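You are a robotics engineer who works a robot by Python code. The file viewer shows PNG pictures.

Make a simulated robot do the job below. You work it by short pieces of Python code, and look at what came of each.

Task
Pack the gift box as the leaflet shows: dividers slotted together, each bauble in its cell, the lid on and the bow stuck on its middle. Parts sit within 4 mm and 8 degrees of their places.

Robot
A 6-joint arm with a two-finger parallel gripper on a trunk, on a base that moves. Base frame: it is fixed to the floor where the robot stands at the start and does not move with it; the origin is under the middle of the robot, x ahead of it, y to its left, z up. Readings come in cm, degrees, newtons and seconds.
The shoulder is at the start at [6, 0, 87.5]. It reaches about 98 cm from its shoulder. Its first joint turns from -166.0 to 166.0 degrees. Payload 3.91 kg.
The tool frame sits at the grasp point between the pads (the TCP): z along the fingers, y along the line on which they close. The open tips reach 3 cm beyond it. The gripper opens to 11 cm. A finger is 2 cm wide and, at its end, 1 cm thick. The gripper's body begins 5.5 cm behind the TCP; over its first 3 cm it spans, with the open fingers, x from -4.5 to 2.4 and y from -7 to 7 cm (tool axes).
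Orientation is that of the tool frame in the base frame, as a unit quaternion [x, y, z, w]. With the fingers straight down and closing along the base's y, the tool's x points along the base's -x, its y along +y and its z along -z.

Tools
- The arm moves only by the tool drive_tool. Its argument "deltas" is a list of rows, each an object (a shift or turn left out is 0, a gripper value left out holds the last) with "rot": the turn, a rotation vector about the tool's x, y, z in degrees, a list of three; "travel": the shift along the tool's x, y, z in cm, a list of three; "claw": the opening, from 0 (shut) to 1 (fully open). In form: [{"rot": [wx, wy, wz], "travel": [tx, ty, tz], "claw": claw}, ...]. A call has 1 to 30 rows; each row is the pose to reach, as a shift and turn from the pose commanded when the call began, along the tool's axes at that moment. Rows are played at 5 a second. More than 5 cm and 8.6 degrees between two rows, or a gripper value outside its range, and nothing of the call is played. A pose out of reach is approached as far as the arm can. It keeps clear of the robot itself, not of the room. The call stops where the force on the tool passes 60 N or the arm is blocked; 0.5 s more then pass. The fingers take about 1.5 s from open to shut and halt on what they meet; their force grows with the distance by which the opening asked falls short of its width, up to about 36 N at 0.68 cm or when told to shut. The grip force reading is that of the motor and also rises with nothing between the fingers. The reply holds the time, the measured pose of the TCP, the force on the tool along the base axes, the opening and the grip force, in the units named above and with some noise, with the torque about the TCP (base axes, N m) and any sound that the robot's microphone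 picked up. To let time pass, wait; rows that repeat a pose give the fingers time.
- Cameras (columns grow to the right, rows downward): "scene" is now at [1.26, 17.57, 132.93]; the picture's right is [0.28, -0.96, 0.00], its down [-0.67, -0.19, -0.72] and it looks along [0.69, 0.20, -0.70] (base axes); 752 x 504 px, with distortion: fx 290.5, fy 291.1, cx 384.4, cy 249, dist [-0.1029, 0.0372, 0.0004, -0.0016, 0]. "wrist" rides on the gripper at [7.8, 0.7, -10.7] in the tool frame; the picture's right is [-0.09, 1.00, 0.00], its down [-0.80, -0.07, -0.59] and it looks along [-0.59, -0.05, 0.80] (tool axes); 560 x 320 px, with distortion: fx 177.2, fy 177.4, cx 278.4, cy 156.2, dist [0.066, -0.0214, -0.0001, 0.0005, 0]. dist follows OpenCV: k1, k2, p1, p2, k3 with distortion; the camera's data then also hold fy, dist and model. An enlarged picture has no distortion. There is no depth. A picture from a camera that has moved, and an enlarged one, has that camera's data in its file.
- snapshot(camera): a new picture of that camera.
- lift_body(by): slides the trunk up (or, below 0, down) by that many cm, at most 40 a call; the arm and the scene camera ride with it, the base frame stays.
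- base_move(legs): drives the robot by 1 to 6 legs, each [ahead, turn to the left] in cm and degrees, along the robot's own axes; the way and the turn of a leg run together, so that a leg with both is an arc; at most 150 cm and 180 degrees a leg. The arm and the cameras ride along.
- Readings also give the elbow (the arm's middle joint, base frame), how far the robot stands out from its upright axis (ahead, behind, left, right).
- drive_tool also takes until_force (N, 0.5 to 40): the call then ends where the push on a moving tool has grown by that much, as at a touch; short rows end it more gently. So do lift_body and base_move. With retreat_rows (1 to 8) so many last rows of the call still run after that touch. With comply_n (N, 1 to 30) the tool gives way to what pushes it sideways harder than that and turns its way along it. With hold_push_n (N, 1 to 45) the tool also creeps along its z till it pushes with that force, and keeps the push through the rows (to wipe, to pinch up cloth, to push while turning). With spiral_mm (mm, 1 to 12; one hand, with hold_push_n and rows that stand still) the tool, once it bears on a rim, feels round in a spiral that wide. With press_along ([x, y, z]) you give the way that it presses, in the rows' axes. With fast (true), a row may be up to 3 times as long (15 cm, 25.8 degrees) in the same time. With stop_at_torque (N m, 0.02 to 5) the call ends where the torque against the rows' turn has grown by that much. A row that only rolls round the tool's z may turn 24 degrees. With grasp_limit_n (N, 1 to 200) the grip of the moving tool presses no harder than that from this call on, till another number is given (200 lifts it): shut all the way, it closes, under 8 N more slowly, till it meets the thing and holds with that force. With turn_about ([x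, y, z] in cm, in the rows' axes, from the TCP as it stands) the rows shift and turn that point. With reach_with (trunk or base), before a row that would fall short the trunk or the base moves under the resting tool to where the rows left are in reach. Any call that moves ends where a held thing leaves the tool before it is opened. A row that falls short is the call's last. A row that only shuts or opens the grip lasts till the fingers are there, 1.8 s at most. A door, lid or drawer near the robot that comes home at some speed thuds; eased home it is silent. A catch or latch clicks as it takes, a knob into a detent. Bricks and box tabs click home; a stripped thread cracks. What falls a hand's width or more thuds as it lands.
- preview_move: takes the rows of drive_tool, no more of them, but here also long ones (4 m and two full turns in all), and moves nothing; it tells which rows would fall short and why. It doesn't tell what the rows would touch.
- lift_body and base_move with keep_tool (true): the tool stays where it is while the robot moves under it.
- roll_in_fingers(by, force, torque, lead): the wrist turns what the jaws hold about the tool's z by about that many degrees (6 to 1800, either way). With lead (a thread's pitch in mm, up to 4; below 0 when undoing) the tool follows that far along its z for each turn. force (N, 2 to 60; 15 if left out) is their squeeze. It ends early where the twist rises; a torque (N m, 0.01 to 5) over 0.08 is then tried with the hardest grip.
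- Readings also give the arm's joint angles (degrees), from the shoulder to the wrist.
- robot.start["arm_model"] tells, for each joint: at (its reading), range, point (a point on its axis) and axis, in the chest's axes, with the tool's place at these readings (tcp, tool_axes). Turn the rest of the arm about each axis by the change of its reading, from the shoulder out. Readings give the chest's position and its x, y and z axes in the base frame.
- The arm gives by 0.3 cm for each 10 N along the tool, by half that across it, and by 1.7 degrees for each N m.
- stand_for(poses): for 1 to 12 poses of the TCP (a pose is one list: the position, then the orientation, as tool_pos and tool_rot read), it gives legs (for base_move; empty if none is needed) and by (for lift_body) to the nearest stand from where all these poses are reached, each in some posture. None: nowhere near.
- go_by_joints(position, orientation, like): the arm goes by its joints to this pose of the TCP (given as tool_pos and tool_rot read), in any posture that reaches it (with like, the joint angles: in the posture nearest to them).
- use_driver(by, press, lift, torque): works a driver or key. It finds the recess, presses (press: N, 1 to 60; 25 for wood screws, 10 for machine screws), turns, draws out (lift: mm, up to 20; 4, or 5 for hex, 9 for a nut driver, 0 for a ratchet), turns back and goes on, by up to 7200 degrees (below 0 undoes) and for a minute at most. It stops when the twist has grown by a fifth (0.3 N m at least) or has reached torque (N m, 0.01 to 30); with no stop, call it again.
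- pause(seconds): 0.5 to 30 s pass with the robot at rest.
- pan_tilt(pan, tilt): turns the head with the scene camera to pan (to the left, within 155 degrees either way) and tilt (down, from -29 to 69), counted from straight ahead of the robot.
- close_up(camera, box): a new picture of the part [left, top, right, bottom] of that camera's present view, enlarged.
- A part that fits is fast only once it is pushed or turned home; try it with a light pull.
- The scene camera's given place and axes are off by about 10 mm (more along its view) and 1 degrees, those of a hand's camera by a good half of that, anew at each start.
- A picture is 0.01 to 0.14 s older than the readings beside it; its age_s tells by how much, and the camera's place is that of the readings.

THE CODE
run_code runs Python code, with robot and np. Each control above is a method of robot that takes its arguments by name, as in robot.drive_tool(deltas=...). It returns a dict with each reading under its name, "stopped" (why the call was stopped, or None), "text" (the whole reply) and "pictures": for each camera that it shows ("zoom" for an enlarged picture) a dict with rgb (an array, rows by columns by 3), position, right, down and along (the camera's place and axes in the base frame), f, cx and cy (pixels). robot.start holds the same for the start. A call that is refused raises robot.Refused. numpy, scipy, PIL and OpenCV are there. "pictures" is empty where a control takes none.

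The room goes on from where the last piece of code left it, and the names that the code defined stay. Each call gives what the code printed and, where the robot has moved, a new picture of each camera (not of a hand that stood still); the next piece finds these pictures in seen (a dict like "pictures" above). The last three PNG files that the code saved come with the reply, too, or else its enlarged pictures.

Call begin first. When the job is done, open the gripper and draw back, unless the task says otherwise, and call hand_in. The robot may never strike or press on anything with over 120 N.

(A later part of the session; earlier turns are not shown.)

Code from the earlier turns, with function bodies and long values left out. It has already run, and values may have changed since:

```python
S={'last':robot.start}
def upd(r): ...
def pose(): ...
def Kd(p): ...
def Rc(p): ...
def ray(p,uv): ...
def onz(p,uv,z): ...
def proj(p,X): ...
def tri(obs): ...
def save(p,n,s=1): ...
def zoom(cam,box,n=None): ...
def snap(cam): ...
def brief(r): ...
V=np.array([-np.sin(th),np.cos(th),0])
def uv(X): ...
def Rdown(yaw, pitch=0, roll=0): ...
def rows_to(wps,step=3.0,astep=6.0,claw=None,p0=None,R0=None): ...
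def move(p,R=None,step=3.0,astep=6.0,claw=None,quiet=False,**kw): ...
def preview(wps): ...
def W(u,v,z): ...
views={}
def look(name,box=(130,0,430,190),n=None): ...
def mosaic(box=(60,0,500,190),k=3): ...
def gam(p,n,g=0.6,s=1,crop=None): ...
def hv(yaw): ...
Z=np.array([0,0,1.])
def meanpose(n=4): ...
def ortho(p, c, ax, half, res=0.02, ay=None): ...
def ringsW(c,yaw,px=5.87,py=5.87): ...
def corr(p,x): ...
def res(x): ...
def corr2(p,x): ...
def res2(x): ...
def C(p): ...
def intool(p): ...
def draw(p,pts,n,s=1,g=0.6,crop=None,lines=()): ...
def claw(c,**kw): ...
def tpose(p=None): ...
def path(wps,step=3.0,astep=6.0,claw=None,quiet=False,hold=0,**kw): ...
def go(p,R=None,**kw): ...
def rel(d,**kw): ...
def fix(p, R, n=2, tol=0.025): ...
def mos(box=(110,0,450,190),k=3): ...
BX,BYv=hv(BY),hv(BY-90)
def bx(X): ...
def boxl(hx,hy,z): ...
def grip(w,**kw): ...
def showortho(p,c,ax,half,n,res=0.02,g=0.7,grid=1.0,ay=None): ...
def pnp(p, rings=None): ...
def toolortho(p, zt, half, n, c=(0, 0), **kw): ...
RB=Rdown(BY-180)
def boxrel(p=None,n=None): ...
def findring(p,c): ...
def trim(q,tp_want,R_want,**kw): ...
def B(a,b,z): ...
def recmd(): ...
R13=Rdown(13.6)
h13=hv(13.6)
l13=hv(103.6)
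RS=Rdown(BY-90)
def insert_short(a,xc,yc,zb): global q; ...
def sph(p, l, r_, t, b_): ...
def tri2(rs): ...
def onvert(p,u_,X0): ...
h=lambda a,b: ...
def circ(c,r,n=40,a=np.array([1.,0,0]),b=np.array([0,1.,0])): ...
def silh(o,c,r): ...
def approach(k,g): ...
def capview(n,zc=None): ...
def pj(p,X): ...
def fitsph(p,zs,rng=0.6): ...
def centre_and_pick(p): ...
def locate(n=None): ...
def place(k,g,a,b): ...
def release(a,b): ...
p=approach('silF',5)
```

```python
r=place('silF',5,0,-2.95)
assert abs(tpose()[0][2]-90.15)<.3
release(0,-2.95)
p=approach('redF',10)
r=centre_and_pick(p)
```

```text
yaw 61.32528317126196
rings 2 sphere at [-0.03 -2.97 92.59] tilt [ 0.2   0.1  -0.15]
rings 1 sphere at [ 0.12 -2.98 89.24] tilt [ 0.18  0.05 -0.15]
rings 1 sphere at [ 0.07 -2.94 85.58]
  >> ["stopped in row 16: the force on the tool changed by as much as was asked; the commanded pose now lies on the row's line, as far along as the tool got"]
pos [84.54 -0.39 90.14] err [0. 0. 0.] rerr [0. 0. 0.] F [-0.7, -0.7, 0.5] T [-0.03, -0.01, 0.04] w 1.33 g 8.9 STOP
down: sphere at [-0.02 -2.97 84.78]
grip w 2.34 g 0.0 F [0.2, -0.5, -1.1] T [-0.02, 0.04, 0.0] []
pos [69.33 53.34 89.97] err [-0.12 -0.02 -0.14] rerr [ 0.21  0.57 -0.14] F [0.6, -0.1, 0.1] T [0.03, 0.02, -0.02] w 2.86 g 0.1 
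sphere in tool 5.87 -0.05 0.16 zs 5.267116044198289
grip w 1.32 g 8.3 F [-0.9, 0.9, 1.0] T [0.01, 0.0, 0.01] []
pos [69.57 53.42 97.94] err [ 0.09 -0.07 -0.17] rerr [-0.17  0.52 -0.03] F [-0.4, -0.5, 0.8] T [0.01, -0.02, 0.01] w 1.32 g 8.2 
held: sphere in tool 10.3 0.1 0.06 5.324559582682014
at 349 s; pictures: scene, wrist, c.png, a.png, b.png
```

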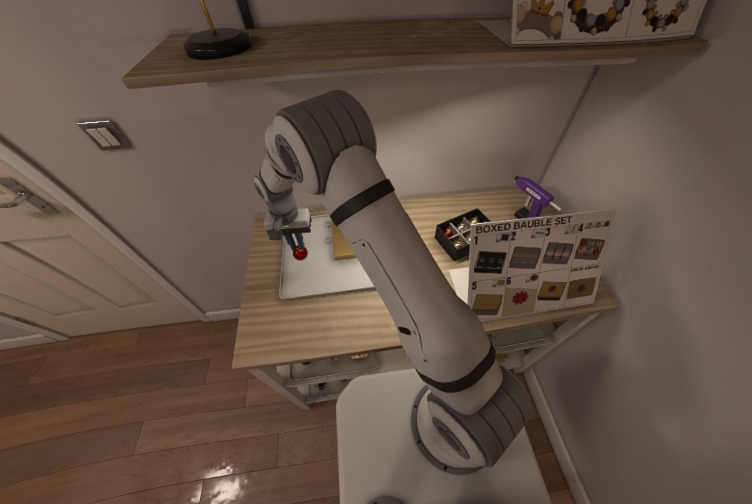

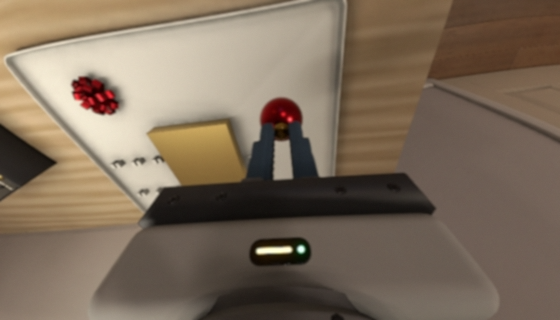

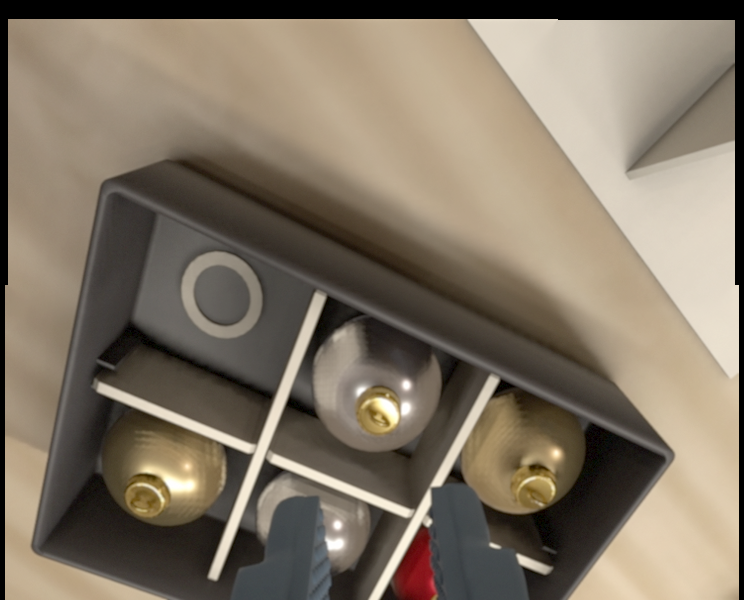

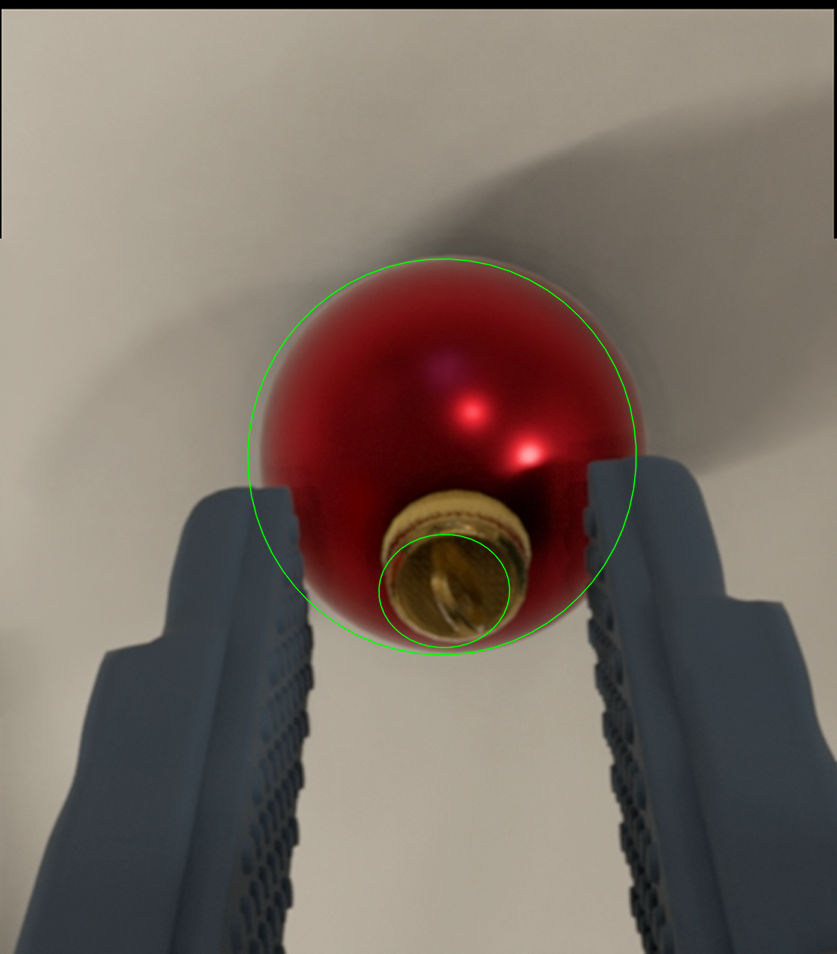

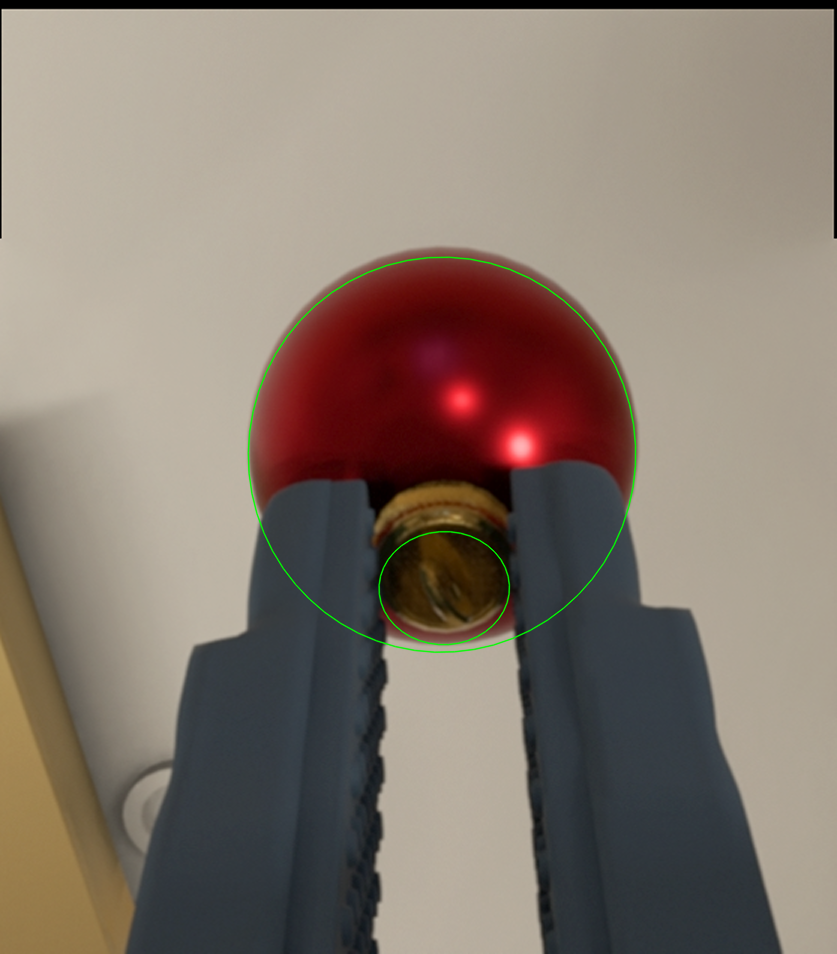

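```python
r=place('redF',10,-5.9,-2.95)
assert abs(tpose()[0][2]-90.15)<.3
release(-5.9,-2.95)
go(B(0,5,101),RS,claw=1,hold=6,astep=8)
p=mos((170,0,390,130),5); views['full1']=p
Ls=[boxl(8.95,6.0,88.65)]
for a in (-5.9,0,5.9):
    for b in (-2.95,2.95): Ls+=[circ(B(a,b,87.78),.66),silh(p['position'],B(a,b,84.83),2.23)]
draw(p,[],'a.png',s=1.3,g=.7,lines=Ls)
showortho(p,B(0,0,87.78),BX,(9.5,6.5),'b.png',res=0.015,g=.7,grid=2.95)
```

```text
yaw 89.32528317126196
rings 1 sphere at [-5.99 -2.95 92.59] tilt [-0.14  0.39  0.36]
rings 1 sphere at [-5.84 -2.97 89.31] tilt [-0.33  0.33  0.29]
rings 0 sphere at [-5.9  -2.89 85.55]
  >> ["stopped in row 13: the force on the tool changed by as much as was asked; the commanded pose now lies on the row's line, as far along as the tool got"]
pos [87.68 -5.25 90.22] err [0. 0. 0.] rerr [0. 0. 0.] F [-0.2, 0.3, 0.2] T [0.02, -0.01, 0.01] w 1.32 g 7.9 STOP
down: sphere at [-5.94 -3.01 84.9 ]
grip w 2.31 g 0.1 F [0.5, -0.9, -0.3] T [0.02, -0.02, -0.02] []
pos [ 91.22   3.87 101.02] err [ 0.04 -0.06  0.02] rerr [0.3  0.05 0.06] F [0.4, 0.2, 0.0] T [0.04, 0.03, -0.01] w 10.97 g 0.0
at 371 s; pictures: scene, wrist, c.png, a.png, b.png
```

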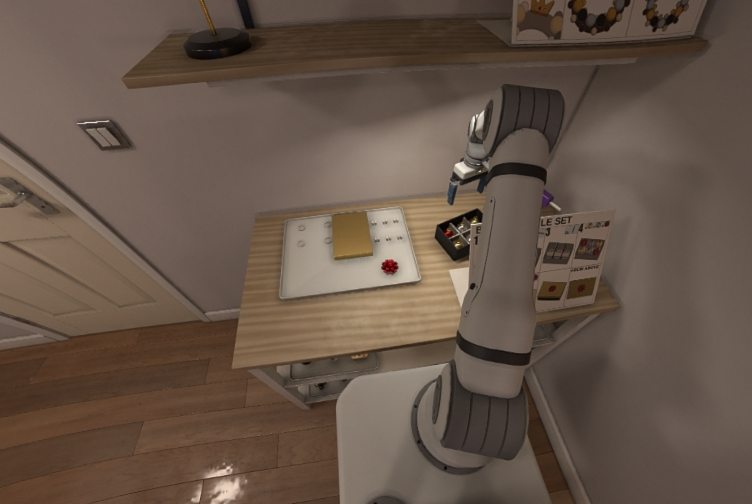

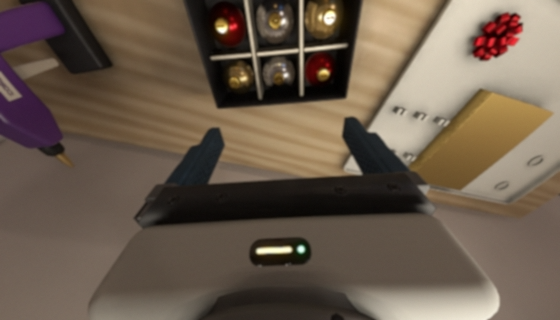

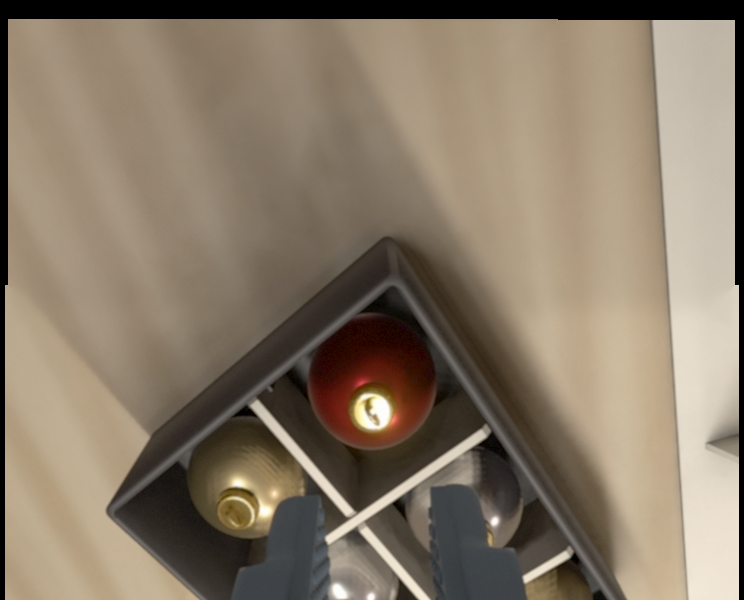

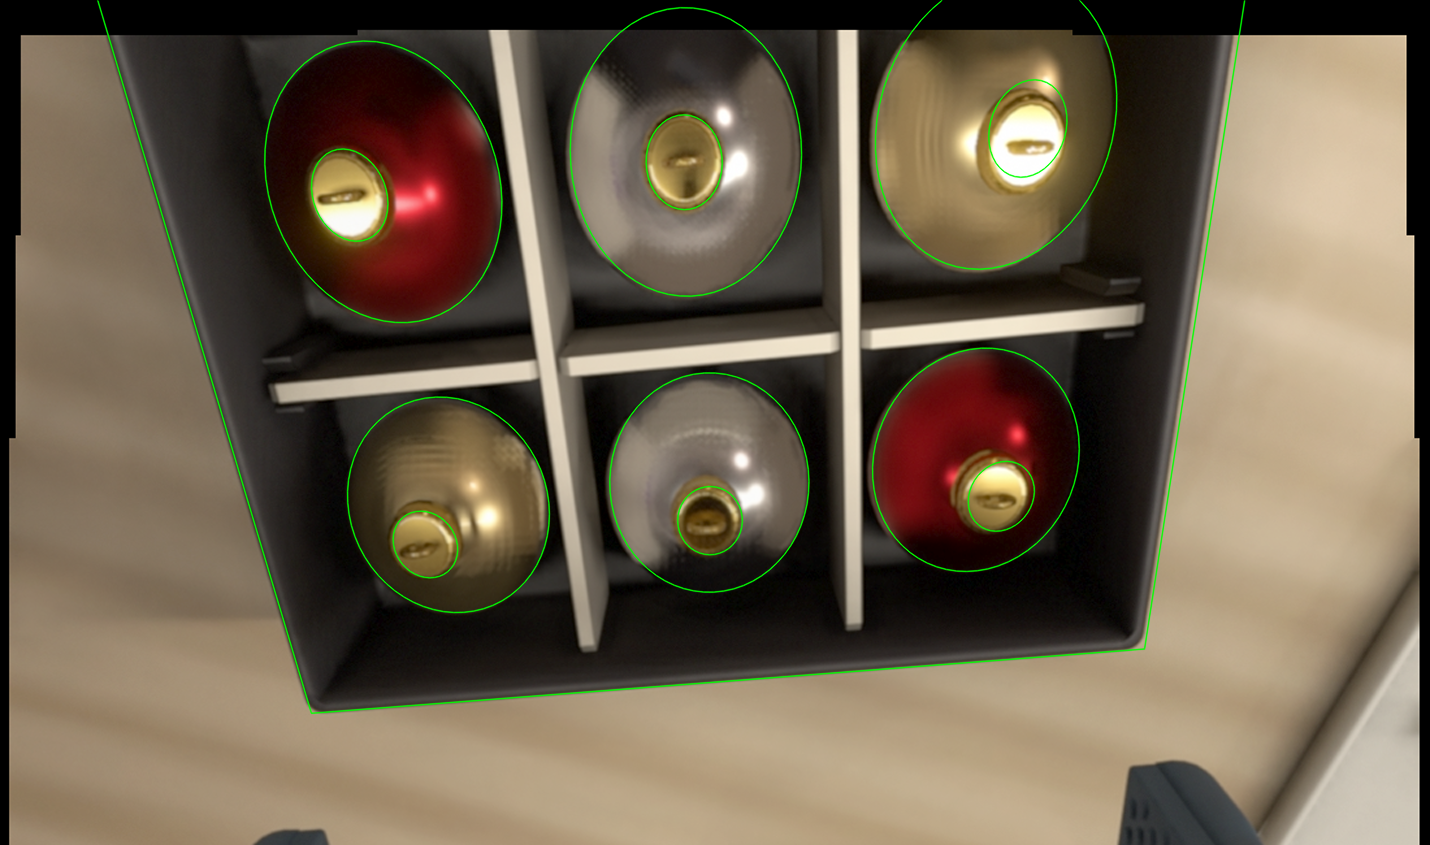

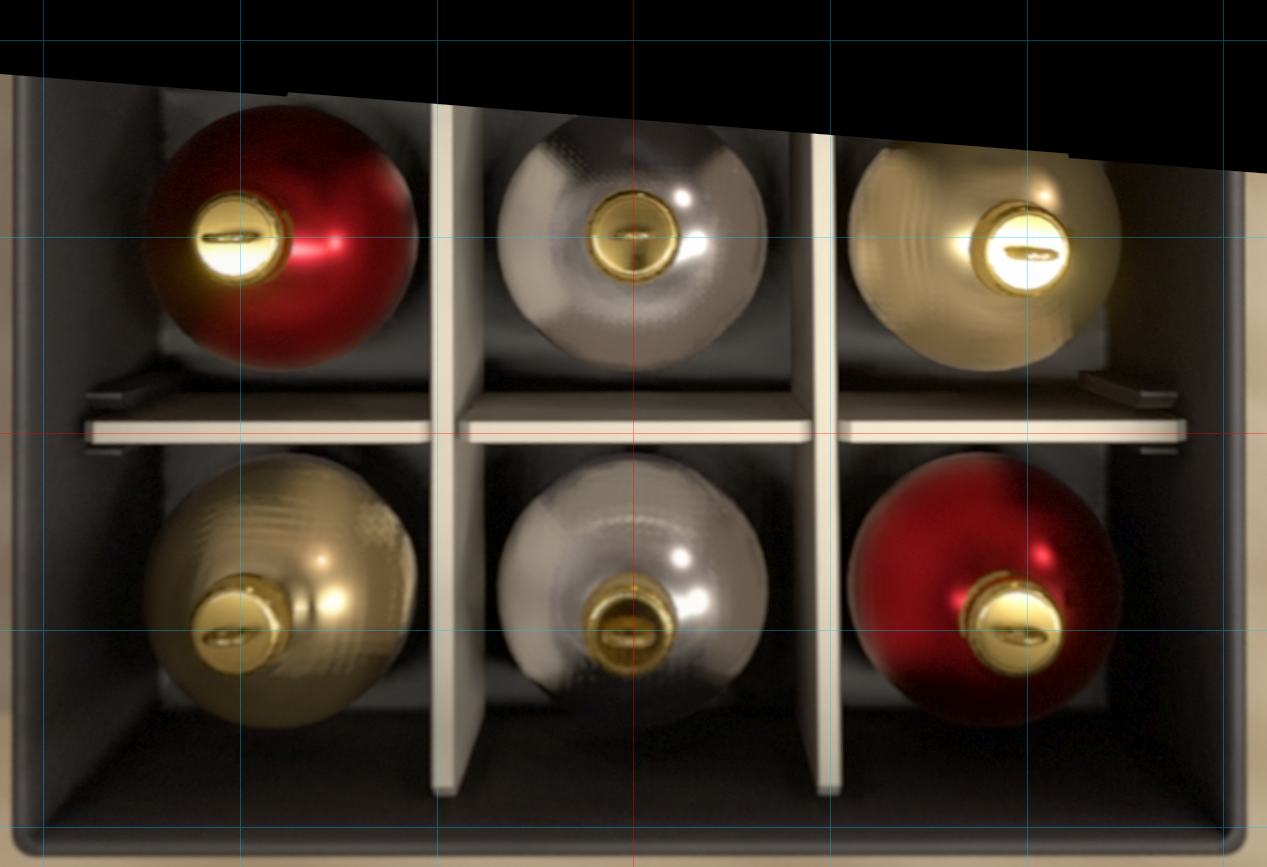

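```python
go(B(5.9,-2.95,96),RB,claw=2.5/11,astep=8,hold=3)
go(B(5.9,-2.95,92),RB,hold=2)
go(B(5.9,-2.95,90.2),RB,step=.4,hold=2,until_force=2.5)
p=capview('a.png',tpose()[0][2]-87.78)
s,x,y=fitsph(p,p['tp'][2]-84.83,0.3); print(s,x,y)
```

```text
pos [81.36  4.57 96.15] err [ 0.05 -0.1   0.15] rerr [-0.18 -0.09 -0.07] F [-0.6, 0.3, 0.0] T [-0.03, -0.01, 0.01] w 5.88 g 0.0 
pos [81.48  4.77 91.94] err [ 0.16  0.1  -0.06] rerr [-0.05  0.11 -0.1 ] F [-0.1, -0.4, 0.0] T [0.02, -0.01, -0.01] w 3.17 g 0.0 
pos [81.34  4.79 90.2 ] err [ 0.03  0.13 -0.  ] rerr [-0.06  0.12 -0.14] F [-0.4, 0.1, -0.7] T [0.01, -0.02, 0.0] w 2.55 g 0.1 
3.0856843 -0.01000000000000005 0.05999999999999994
at 378 s; pictures: scene, wrist, a.png
```

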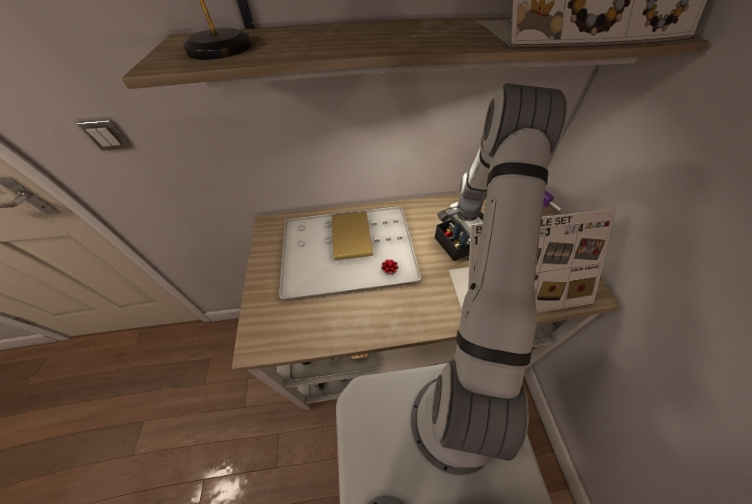

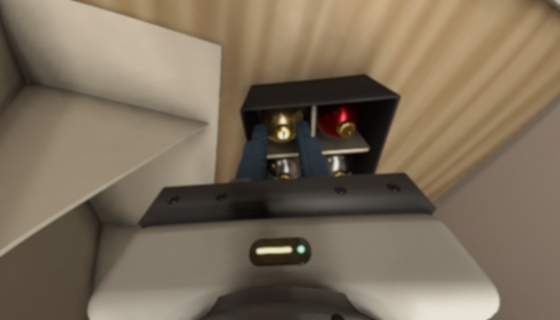

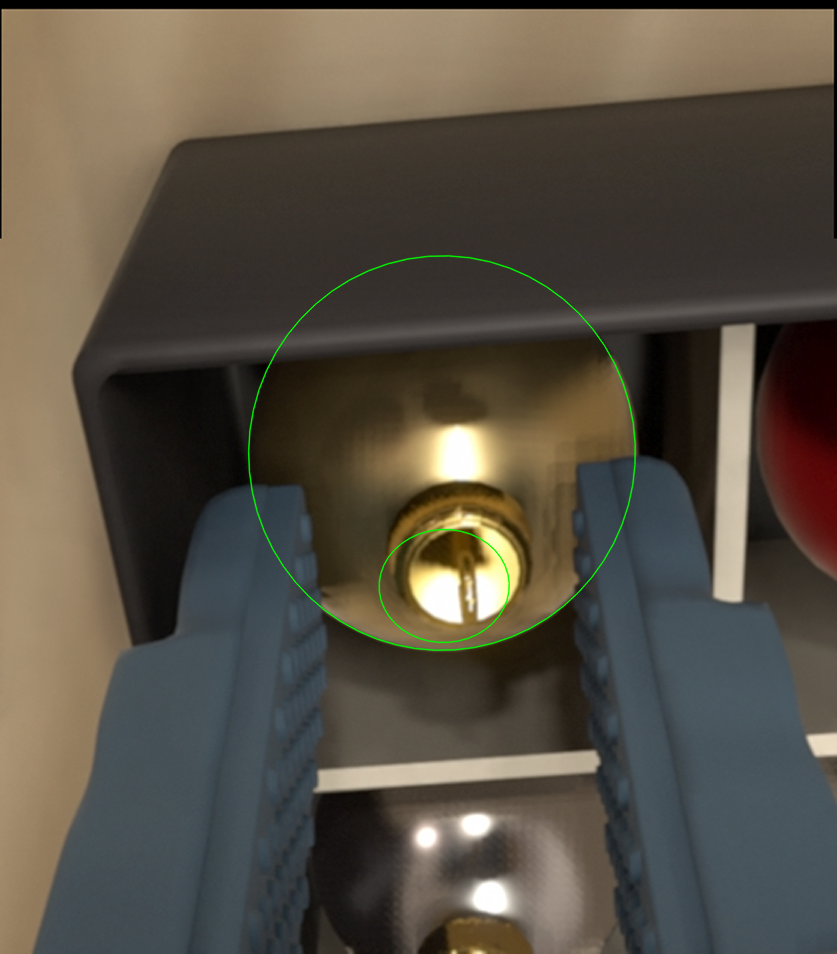

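```python
grip(0,grasp_limit_n=4)
grip(2.4)
p=capview('a.png',tpose()[0][2]-87.78)
rel(Z*2.5,step=.6,quiet=True); go([*S['cmd'][0][:2],98],quiet=True)
go(B(0,4,101),RS,claw=1,hold=8,astep=8)
p=mos((170,0,390,130),5)
showortho(p,B(0,0,87.78),BX,(9.5,6.5),'b.png',res=0.015,g=.7,grid=2.95)
```

```text
grip w 1.33 g 4.5 F [0.6, -0.1, 0.0] T [0.01, 0.02, 0.01] []
grip w 2.42 g 0.0 F [0.3, -0.4, -1.0] T [-0.01, 0.01, 0.0] []
pos [ 90.31   3.48 101.01] err [-0.03  0.09  0.01] rerr [ 0.18  0.07 -0.31] F [-0.4, 0.2, 0.0] T [-0.02, 0.0, -0.02] w 10.96 g 0.0
at 387 s; pictures: scene, wrist, a.png, b.png
```

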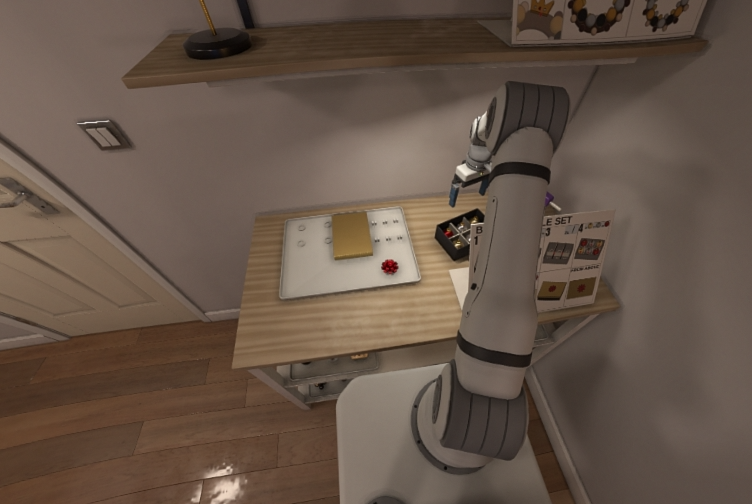

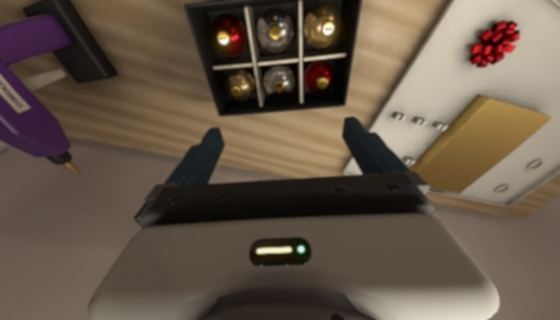

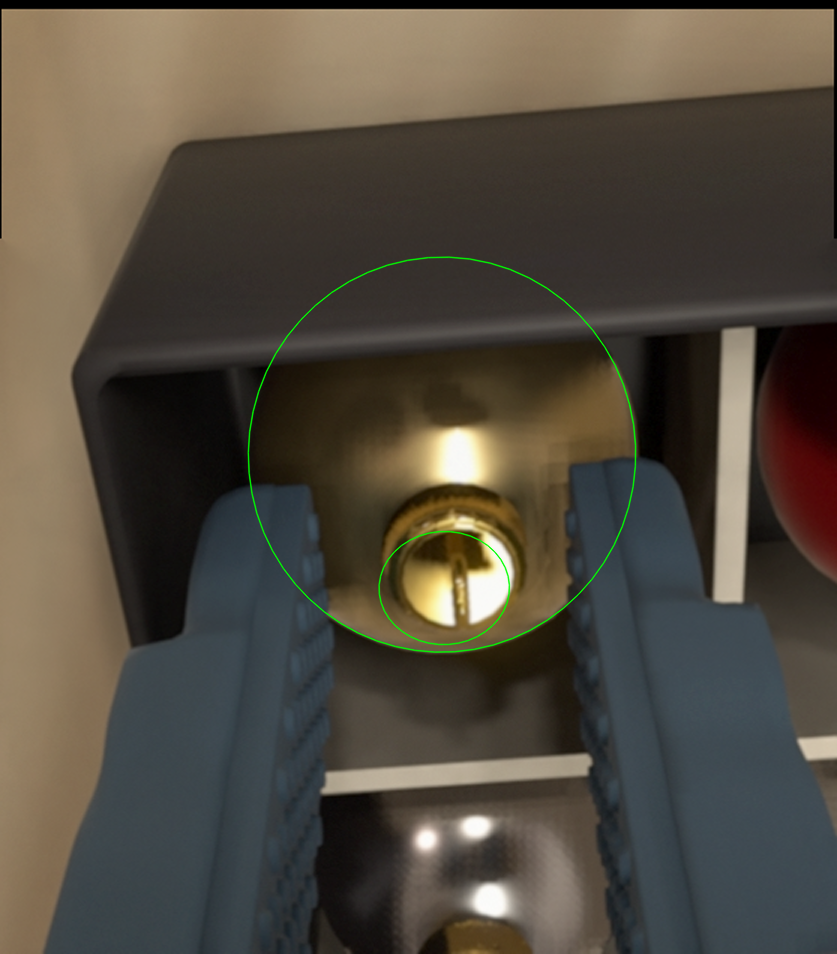

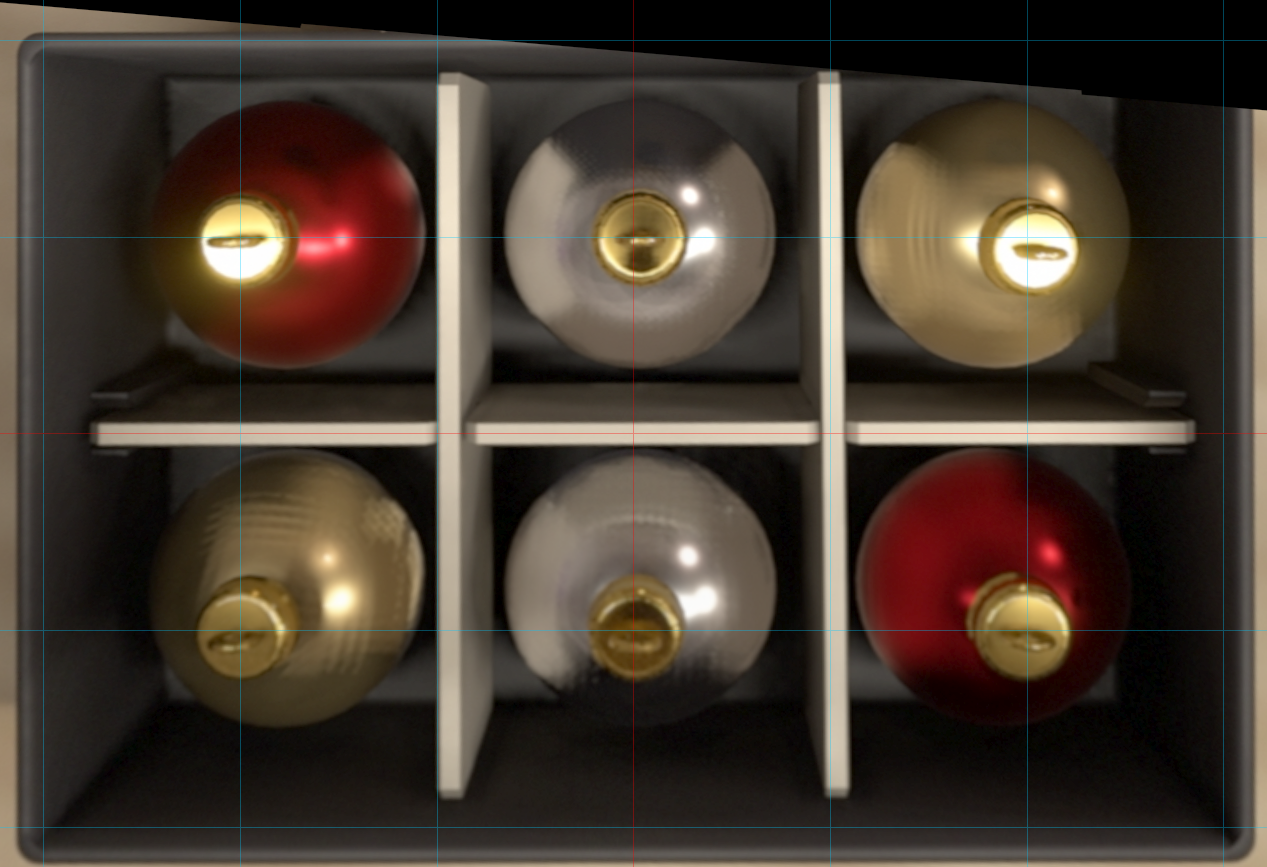

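```python
path([(W(87,3,99),R13),(W(63,15,97),R13)],claw=0,astep=8,grasp_limit_n=20)
go(W(63,15,86),hold=2)
def mforce(t=1.0):
    r=upd(robot.pause(seconds=t)); return np.array(r.get('mean force',r['contact_force']))
F0=mforce(2); print(F0)
r=go(W(63,15,84.6),step=.08,until_force=2)
ZT=tpose()[0][2]-3; print('table',ZT)
rel(Z*-0.15,hold=1,quiet=True); print(mforce()-F0)
for i in range(6):
    rel(V*0.12,step=.04,quiet=True); F=mforce(0.8)-F0; print(uv(F),np.hypot(F[0],F[1])/F[2])
rel(Z*3,step=1)
```

```text
pos [57.99 28.84 97.05] err [-0.02  0.05  0.05] rerr [ 0.3   0.08 -0.19] F [0.4, 0.4, -0.2] T [0.0, -0.01, -0.02] w 1.0 g 0.2 
pos [58.06 29.03 86.09] err [0.05 0.24 0.09] rerr [ 0.29  0.04 -0.27] F [0.7, -0.5, 0.5] T [-0.03, 0.06, -0.04] w 0.0 g 28.4 
[ 0.17 -0.04 -0.12]
  >> ["stopped in row 17: the force on the tool changed by as much as was asked; the commanded pose now lies on the row's line, as far along as the tool got"]
pos [58.25 28.86 85.05] err [0. 0. 0.] rerr [0. 0. 0.] F [-0.8, 0.4, 1.7] T [-0.02, 0.03, -0.03] w 0.0 g 28.0 STOP
table 82.05322565005339
[0.21 0.37 5.22]
[ 2.32 -2.83  6.09] 0.6017026234900782
[ 6.53 -6.7  13.19] 0.7093485998902317
[ 5.67 -8.46 14.13] 0.7209859586017715
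[ 5.61 -8.83 11.08] 0.9438987851058985
[  8.19 -14.15  18.73] 0.8729729234316999
[  5.71 -11.89  14.35] 0.91919414140151
pos [58.09 29.68 87.82] err [-0.    0.13 -0.09] rerr [ 0.05 -0.02 -0.01] F [-0.3, -0.3, 0.6] T [-0.01, 0.01, 0.0] w 0.0 g 27.4
at 410 s; pictures: scene, wrist
```

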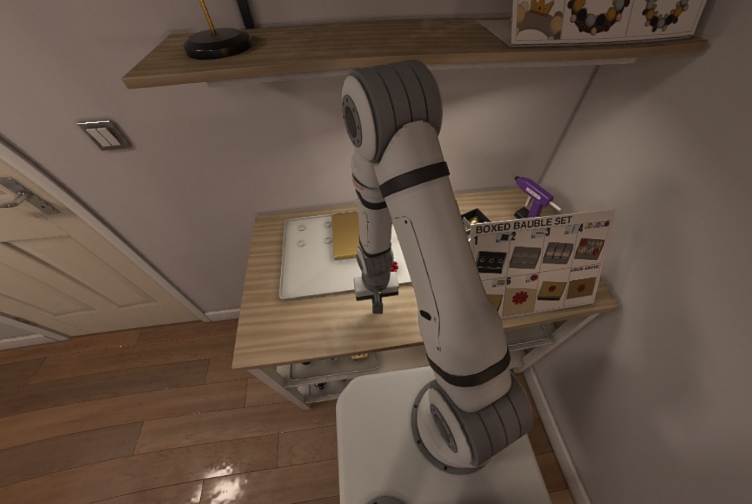

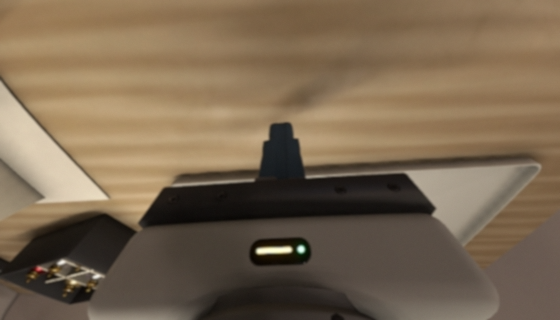

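```python
go(W(66,17,97),R13,claw=1)
go(W(90,21,101),R13,hold=5)
p=mos((150,0,410,160),4); views['L1']=p
showortho(p,W(92,21,84.75),h13,(13,9.5),'a.png',res=0.022,g=.8)
go(W(93,21,101),Rdown(-76.4),astep=8,hold=2)
p=mos((150,0,410,160),4); views['L2']=p
showortho(p,W(92,21,84.75),h13,(13,9.5),'b.png',res=0.022,g=.8)
go(W(97,28,90),Rdown(-76.4),astep=8,hold=2)
p=mos((150,0,410,180),4); views['L3']=p; gam(p,'c.png',g=.8)
```

```text
pos [60.49 31.55 96.87] err [ 0.01  0.14 -0.13] rerr [-0.01 -0.16 -0.1 ] F [-0.5, -1.2, -0.4] T [0.01, 0.01, 0.02] w 8.15 g 1.3 
pos [ 82.85  40.69 100.83] err [-0.12 -0.02 -0.17] rerr [-0.16 -0.05 -0.05] F [0.2, -0.4, -0.4] T [-0.01, -0.01, 0.02] w 10.97 g 0.1 
pos [ 85.75  41.48 100.88] err [-0.14  0.1  -0.12] rerr [-0.21  0.15 -0.09] F [-0.3, 0.2, 0.4] T [-0.03, -0.03, 0.02] w 10.97 g 0.1 
pos [88.01 49.26 89.88] err [-0.2   0.16 -0.12] rerr [-0.32  0.18 -0.14] F [0.5, -0.6, 0.1] T [0.01, 0.03, 0.02] w 10.97 g 0.1
at 419 s; pictures: scene, wrist, a.png, b.png, c.png
```

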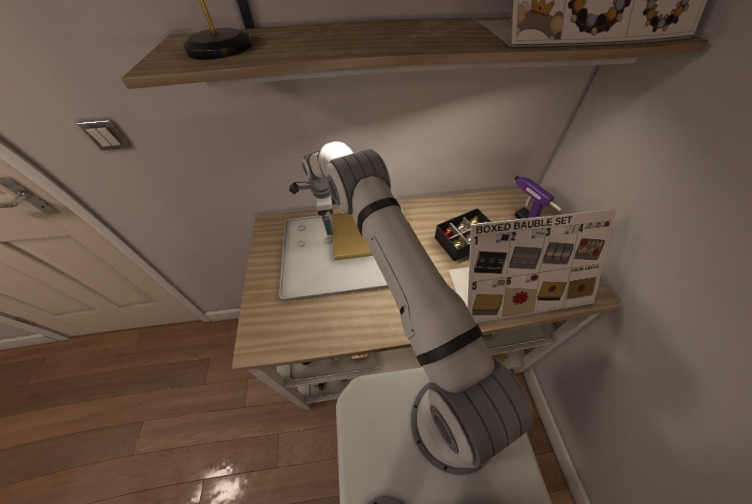

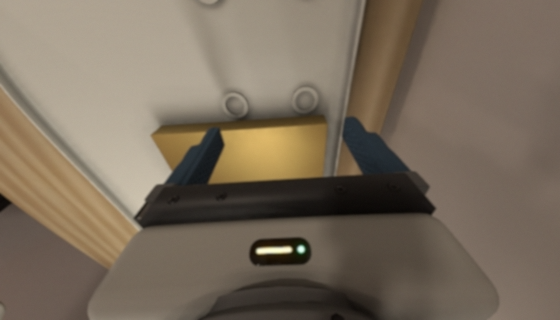

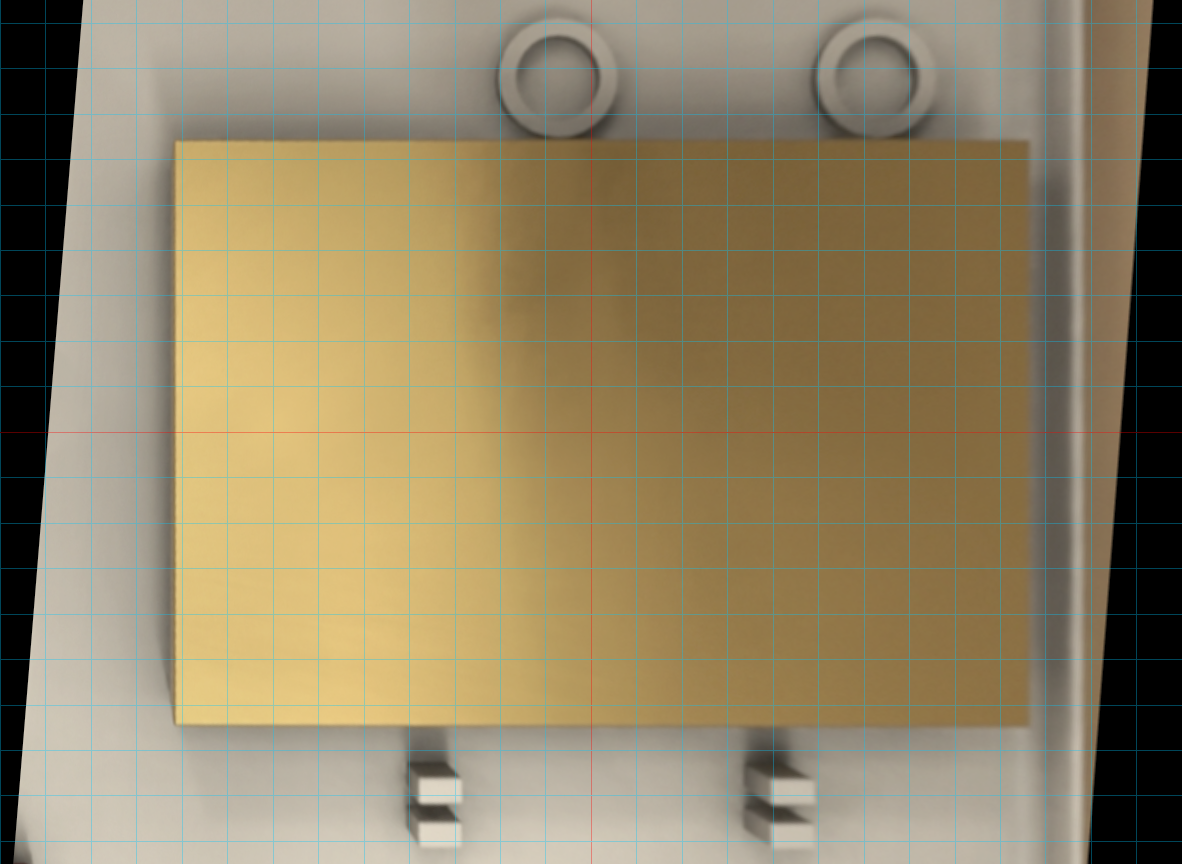

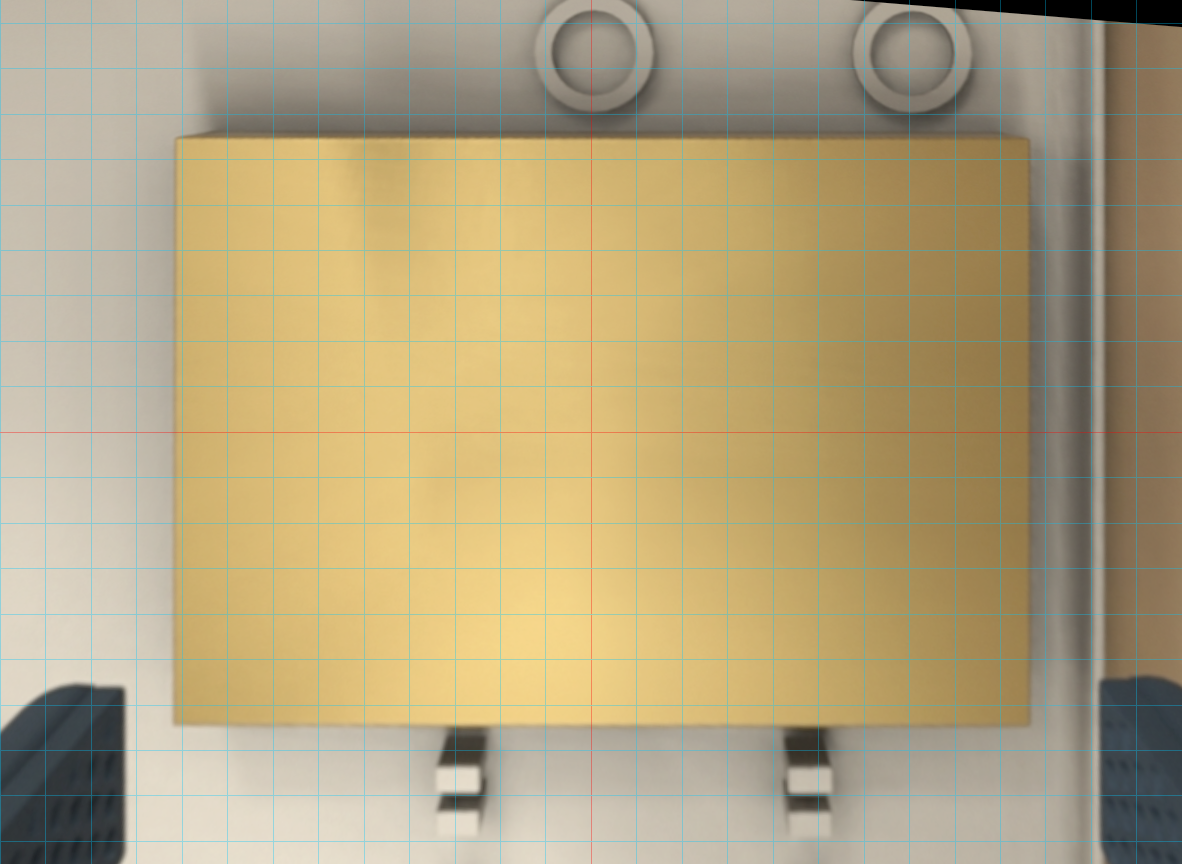

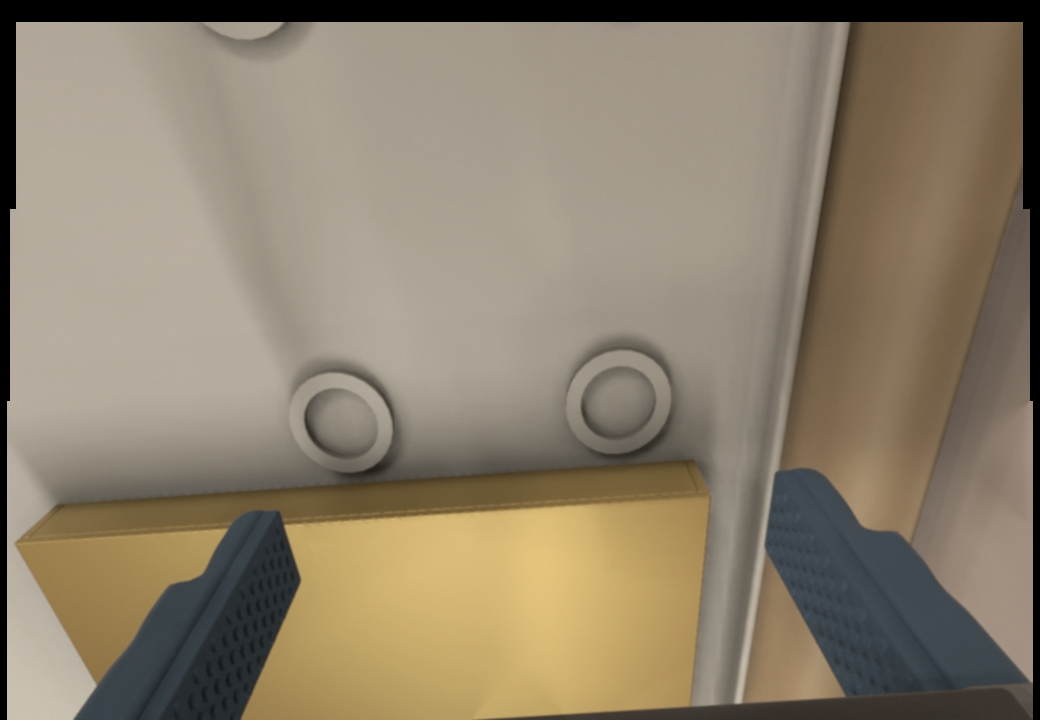

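```python
LC=W(92,21,0)+h13*0.25
corner=LC-9.4*h13+6.45*l13; nn=(h13-l13)/np.sqrt(2); RC=Rdown(13.6-45)
go(corner+nn*3.7+Z*92,RC,astep=8)
go(corner+nn*3.7+Z*88.5,RC,hold=2); fix(corner+nn*3.7+Z*88.5,RC,n=1)
r=rel(Z*(-2.5),step=.4,until_force=3,hold=1)
p=mos((187,40,373,190),3); gam(p,'a.png',g=.8); toolortho(p,p['tp'][2]-84.75,(7,7),'b.png',res=0.02)
```

```text
pos [77.47 43.3  91.79] err [-0.2  -0.05 -0.21] rerr [0.13 0.18 0.19] F [-0.3, 0.0, -0.5] T [-0.03, 0.04, 0.0] w 10.97 g 0.0 
pos [77.53 43.44 88.39] err [-0.13  0.09 -0.11] rerr [0.16 0.29 0.01] F [0.1, 0.1, 0.1] T [0.03, -0.01, -0.04] w 10.97 g 0.1 
fix: left [ 0.07 -0.04 -0.03] [ 0.41  0.26 -0.12]
pos [77.7  43.42 85.96] err [-0.1   0.17 -0.15] rerr [-0.21  0.01 -0.01] F [0.6, 0.0, 0.1] T [0.0, -0.01, 0.02] w 10.97 g 0.0
at 424 s; pictures: scene, wrist, a.png, b.png
```

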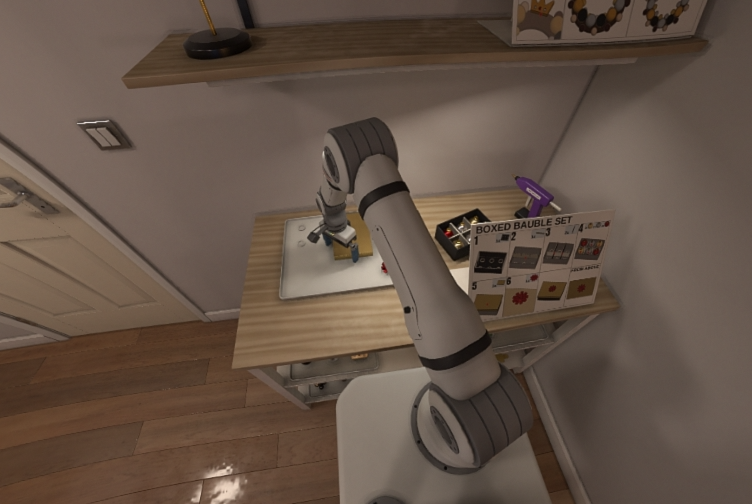

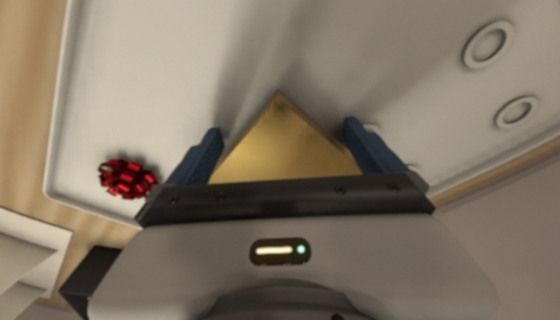

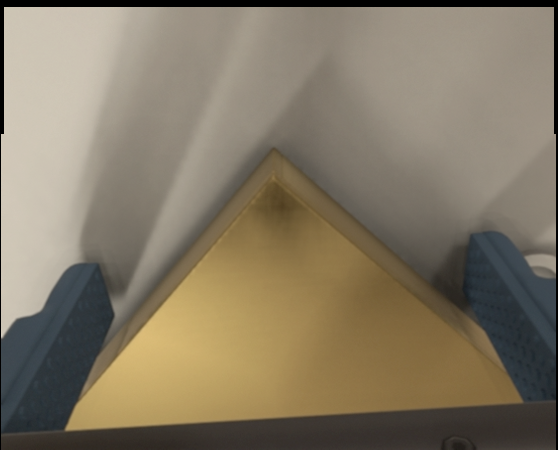

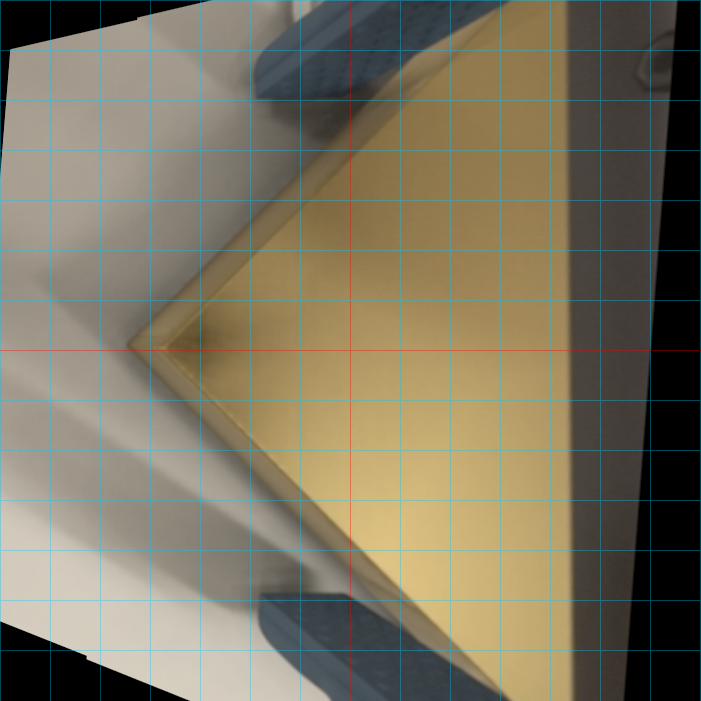

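```python
grip(8.6,grasp_limit_n=5)
r=upd(robot.pause(seconds=1.5)); print(r['width'],r['grip_force'],r['contact_force'])
p=mos((187,40,373,190),3); toolortho(p,p['tp'][2]-84.75,(7,7),'b.png',res=0.02)
```

```text
grip w 8.43 g 1.9 F [-0.8, -0.1, -0.4] T [0.0, 0.01, -0.04] []
8.47 0.1 [0.4, 0.3, -0.2]
at 428 s; pictures: scene, wrist, b.png
```

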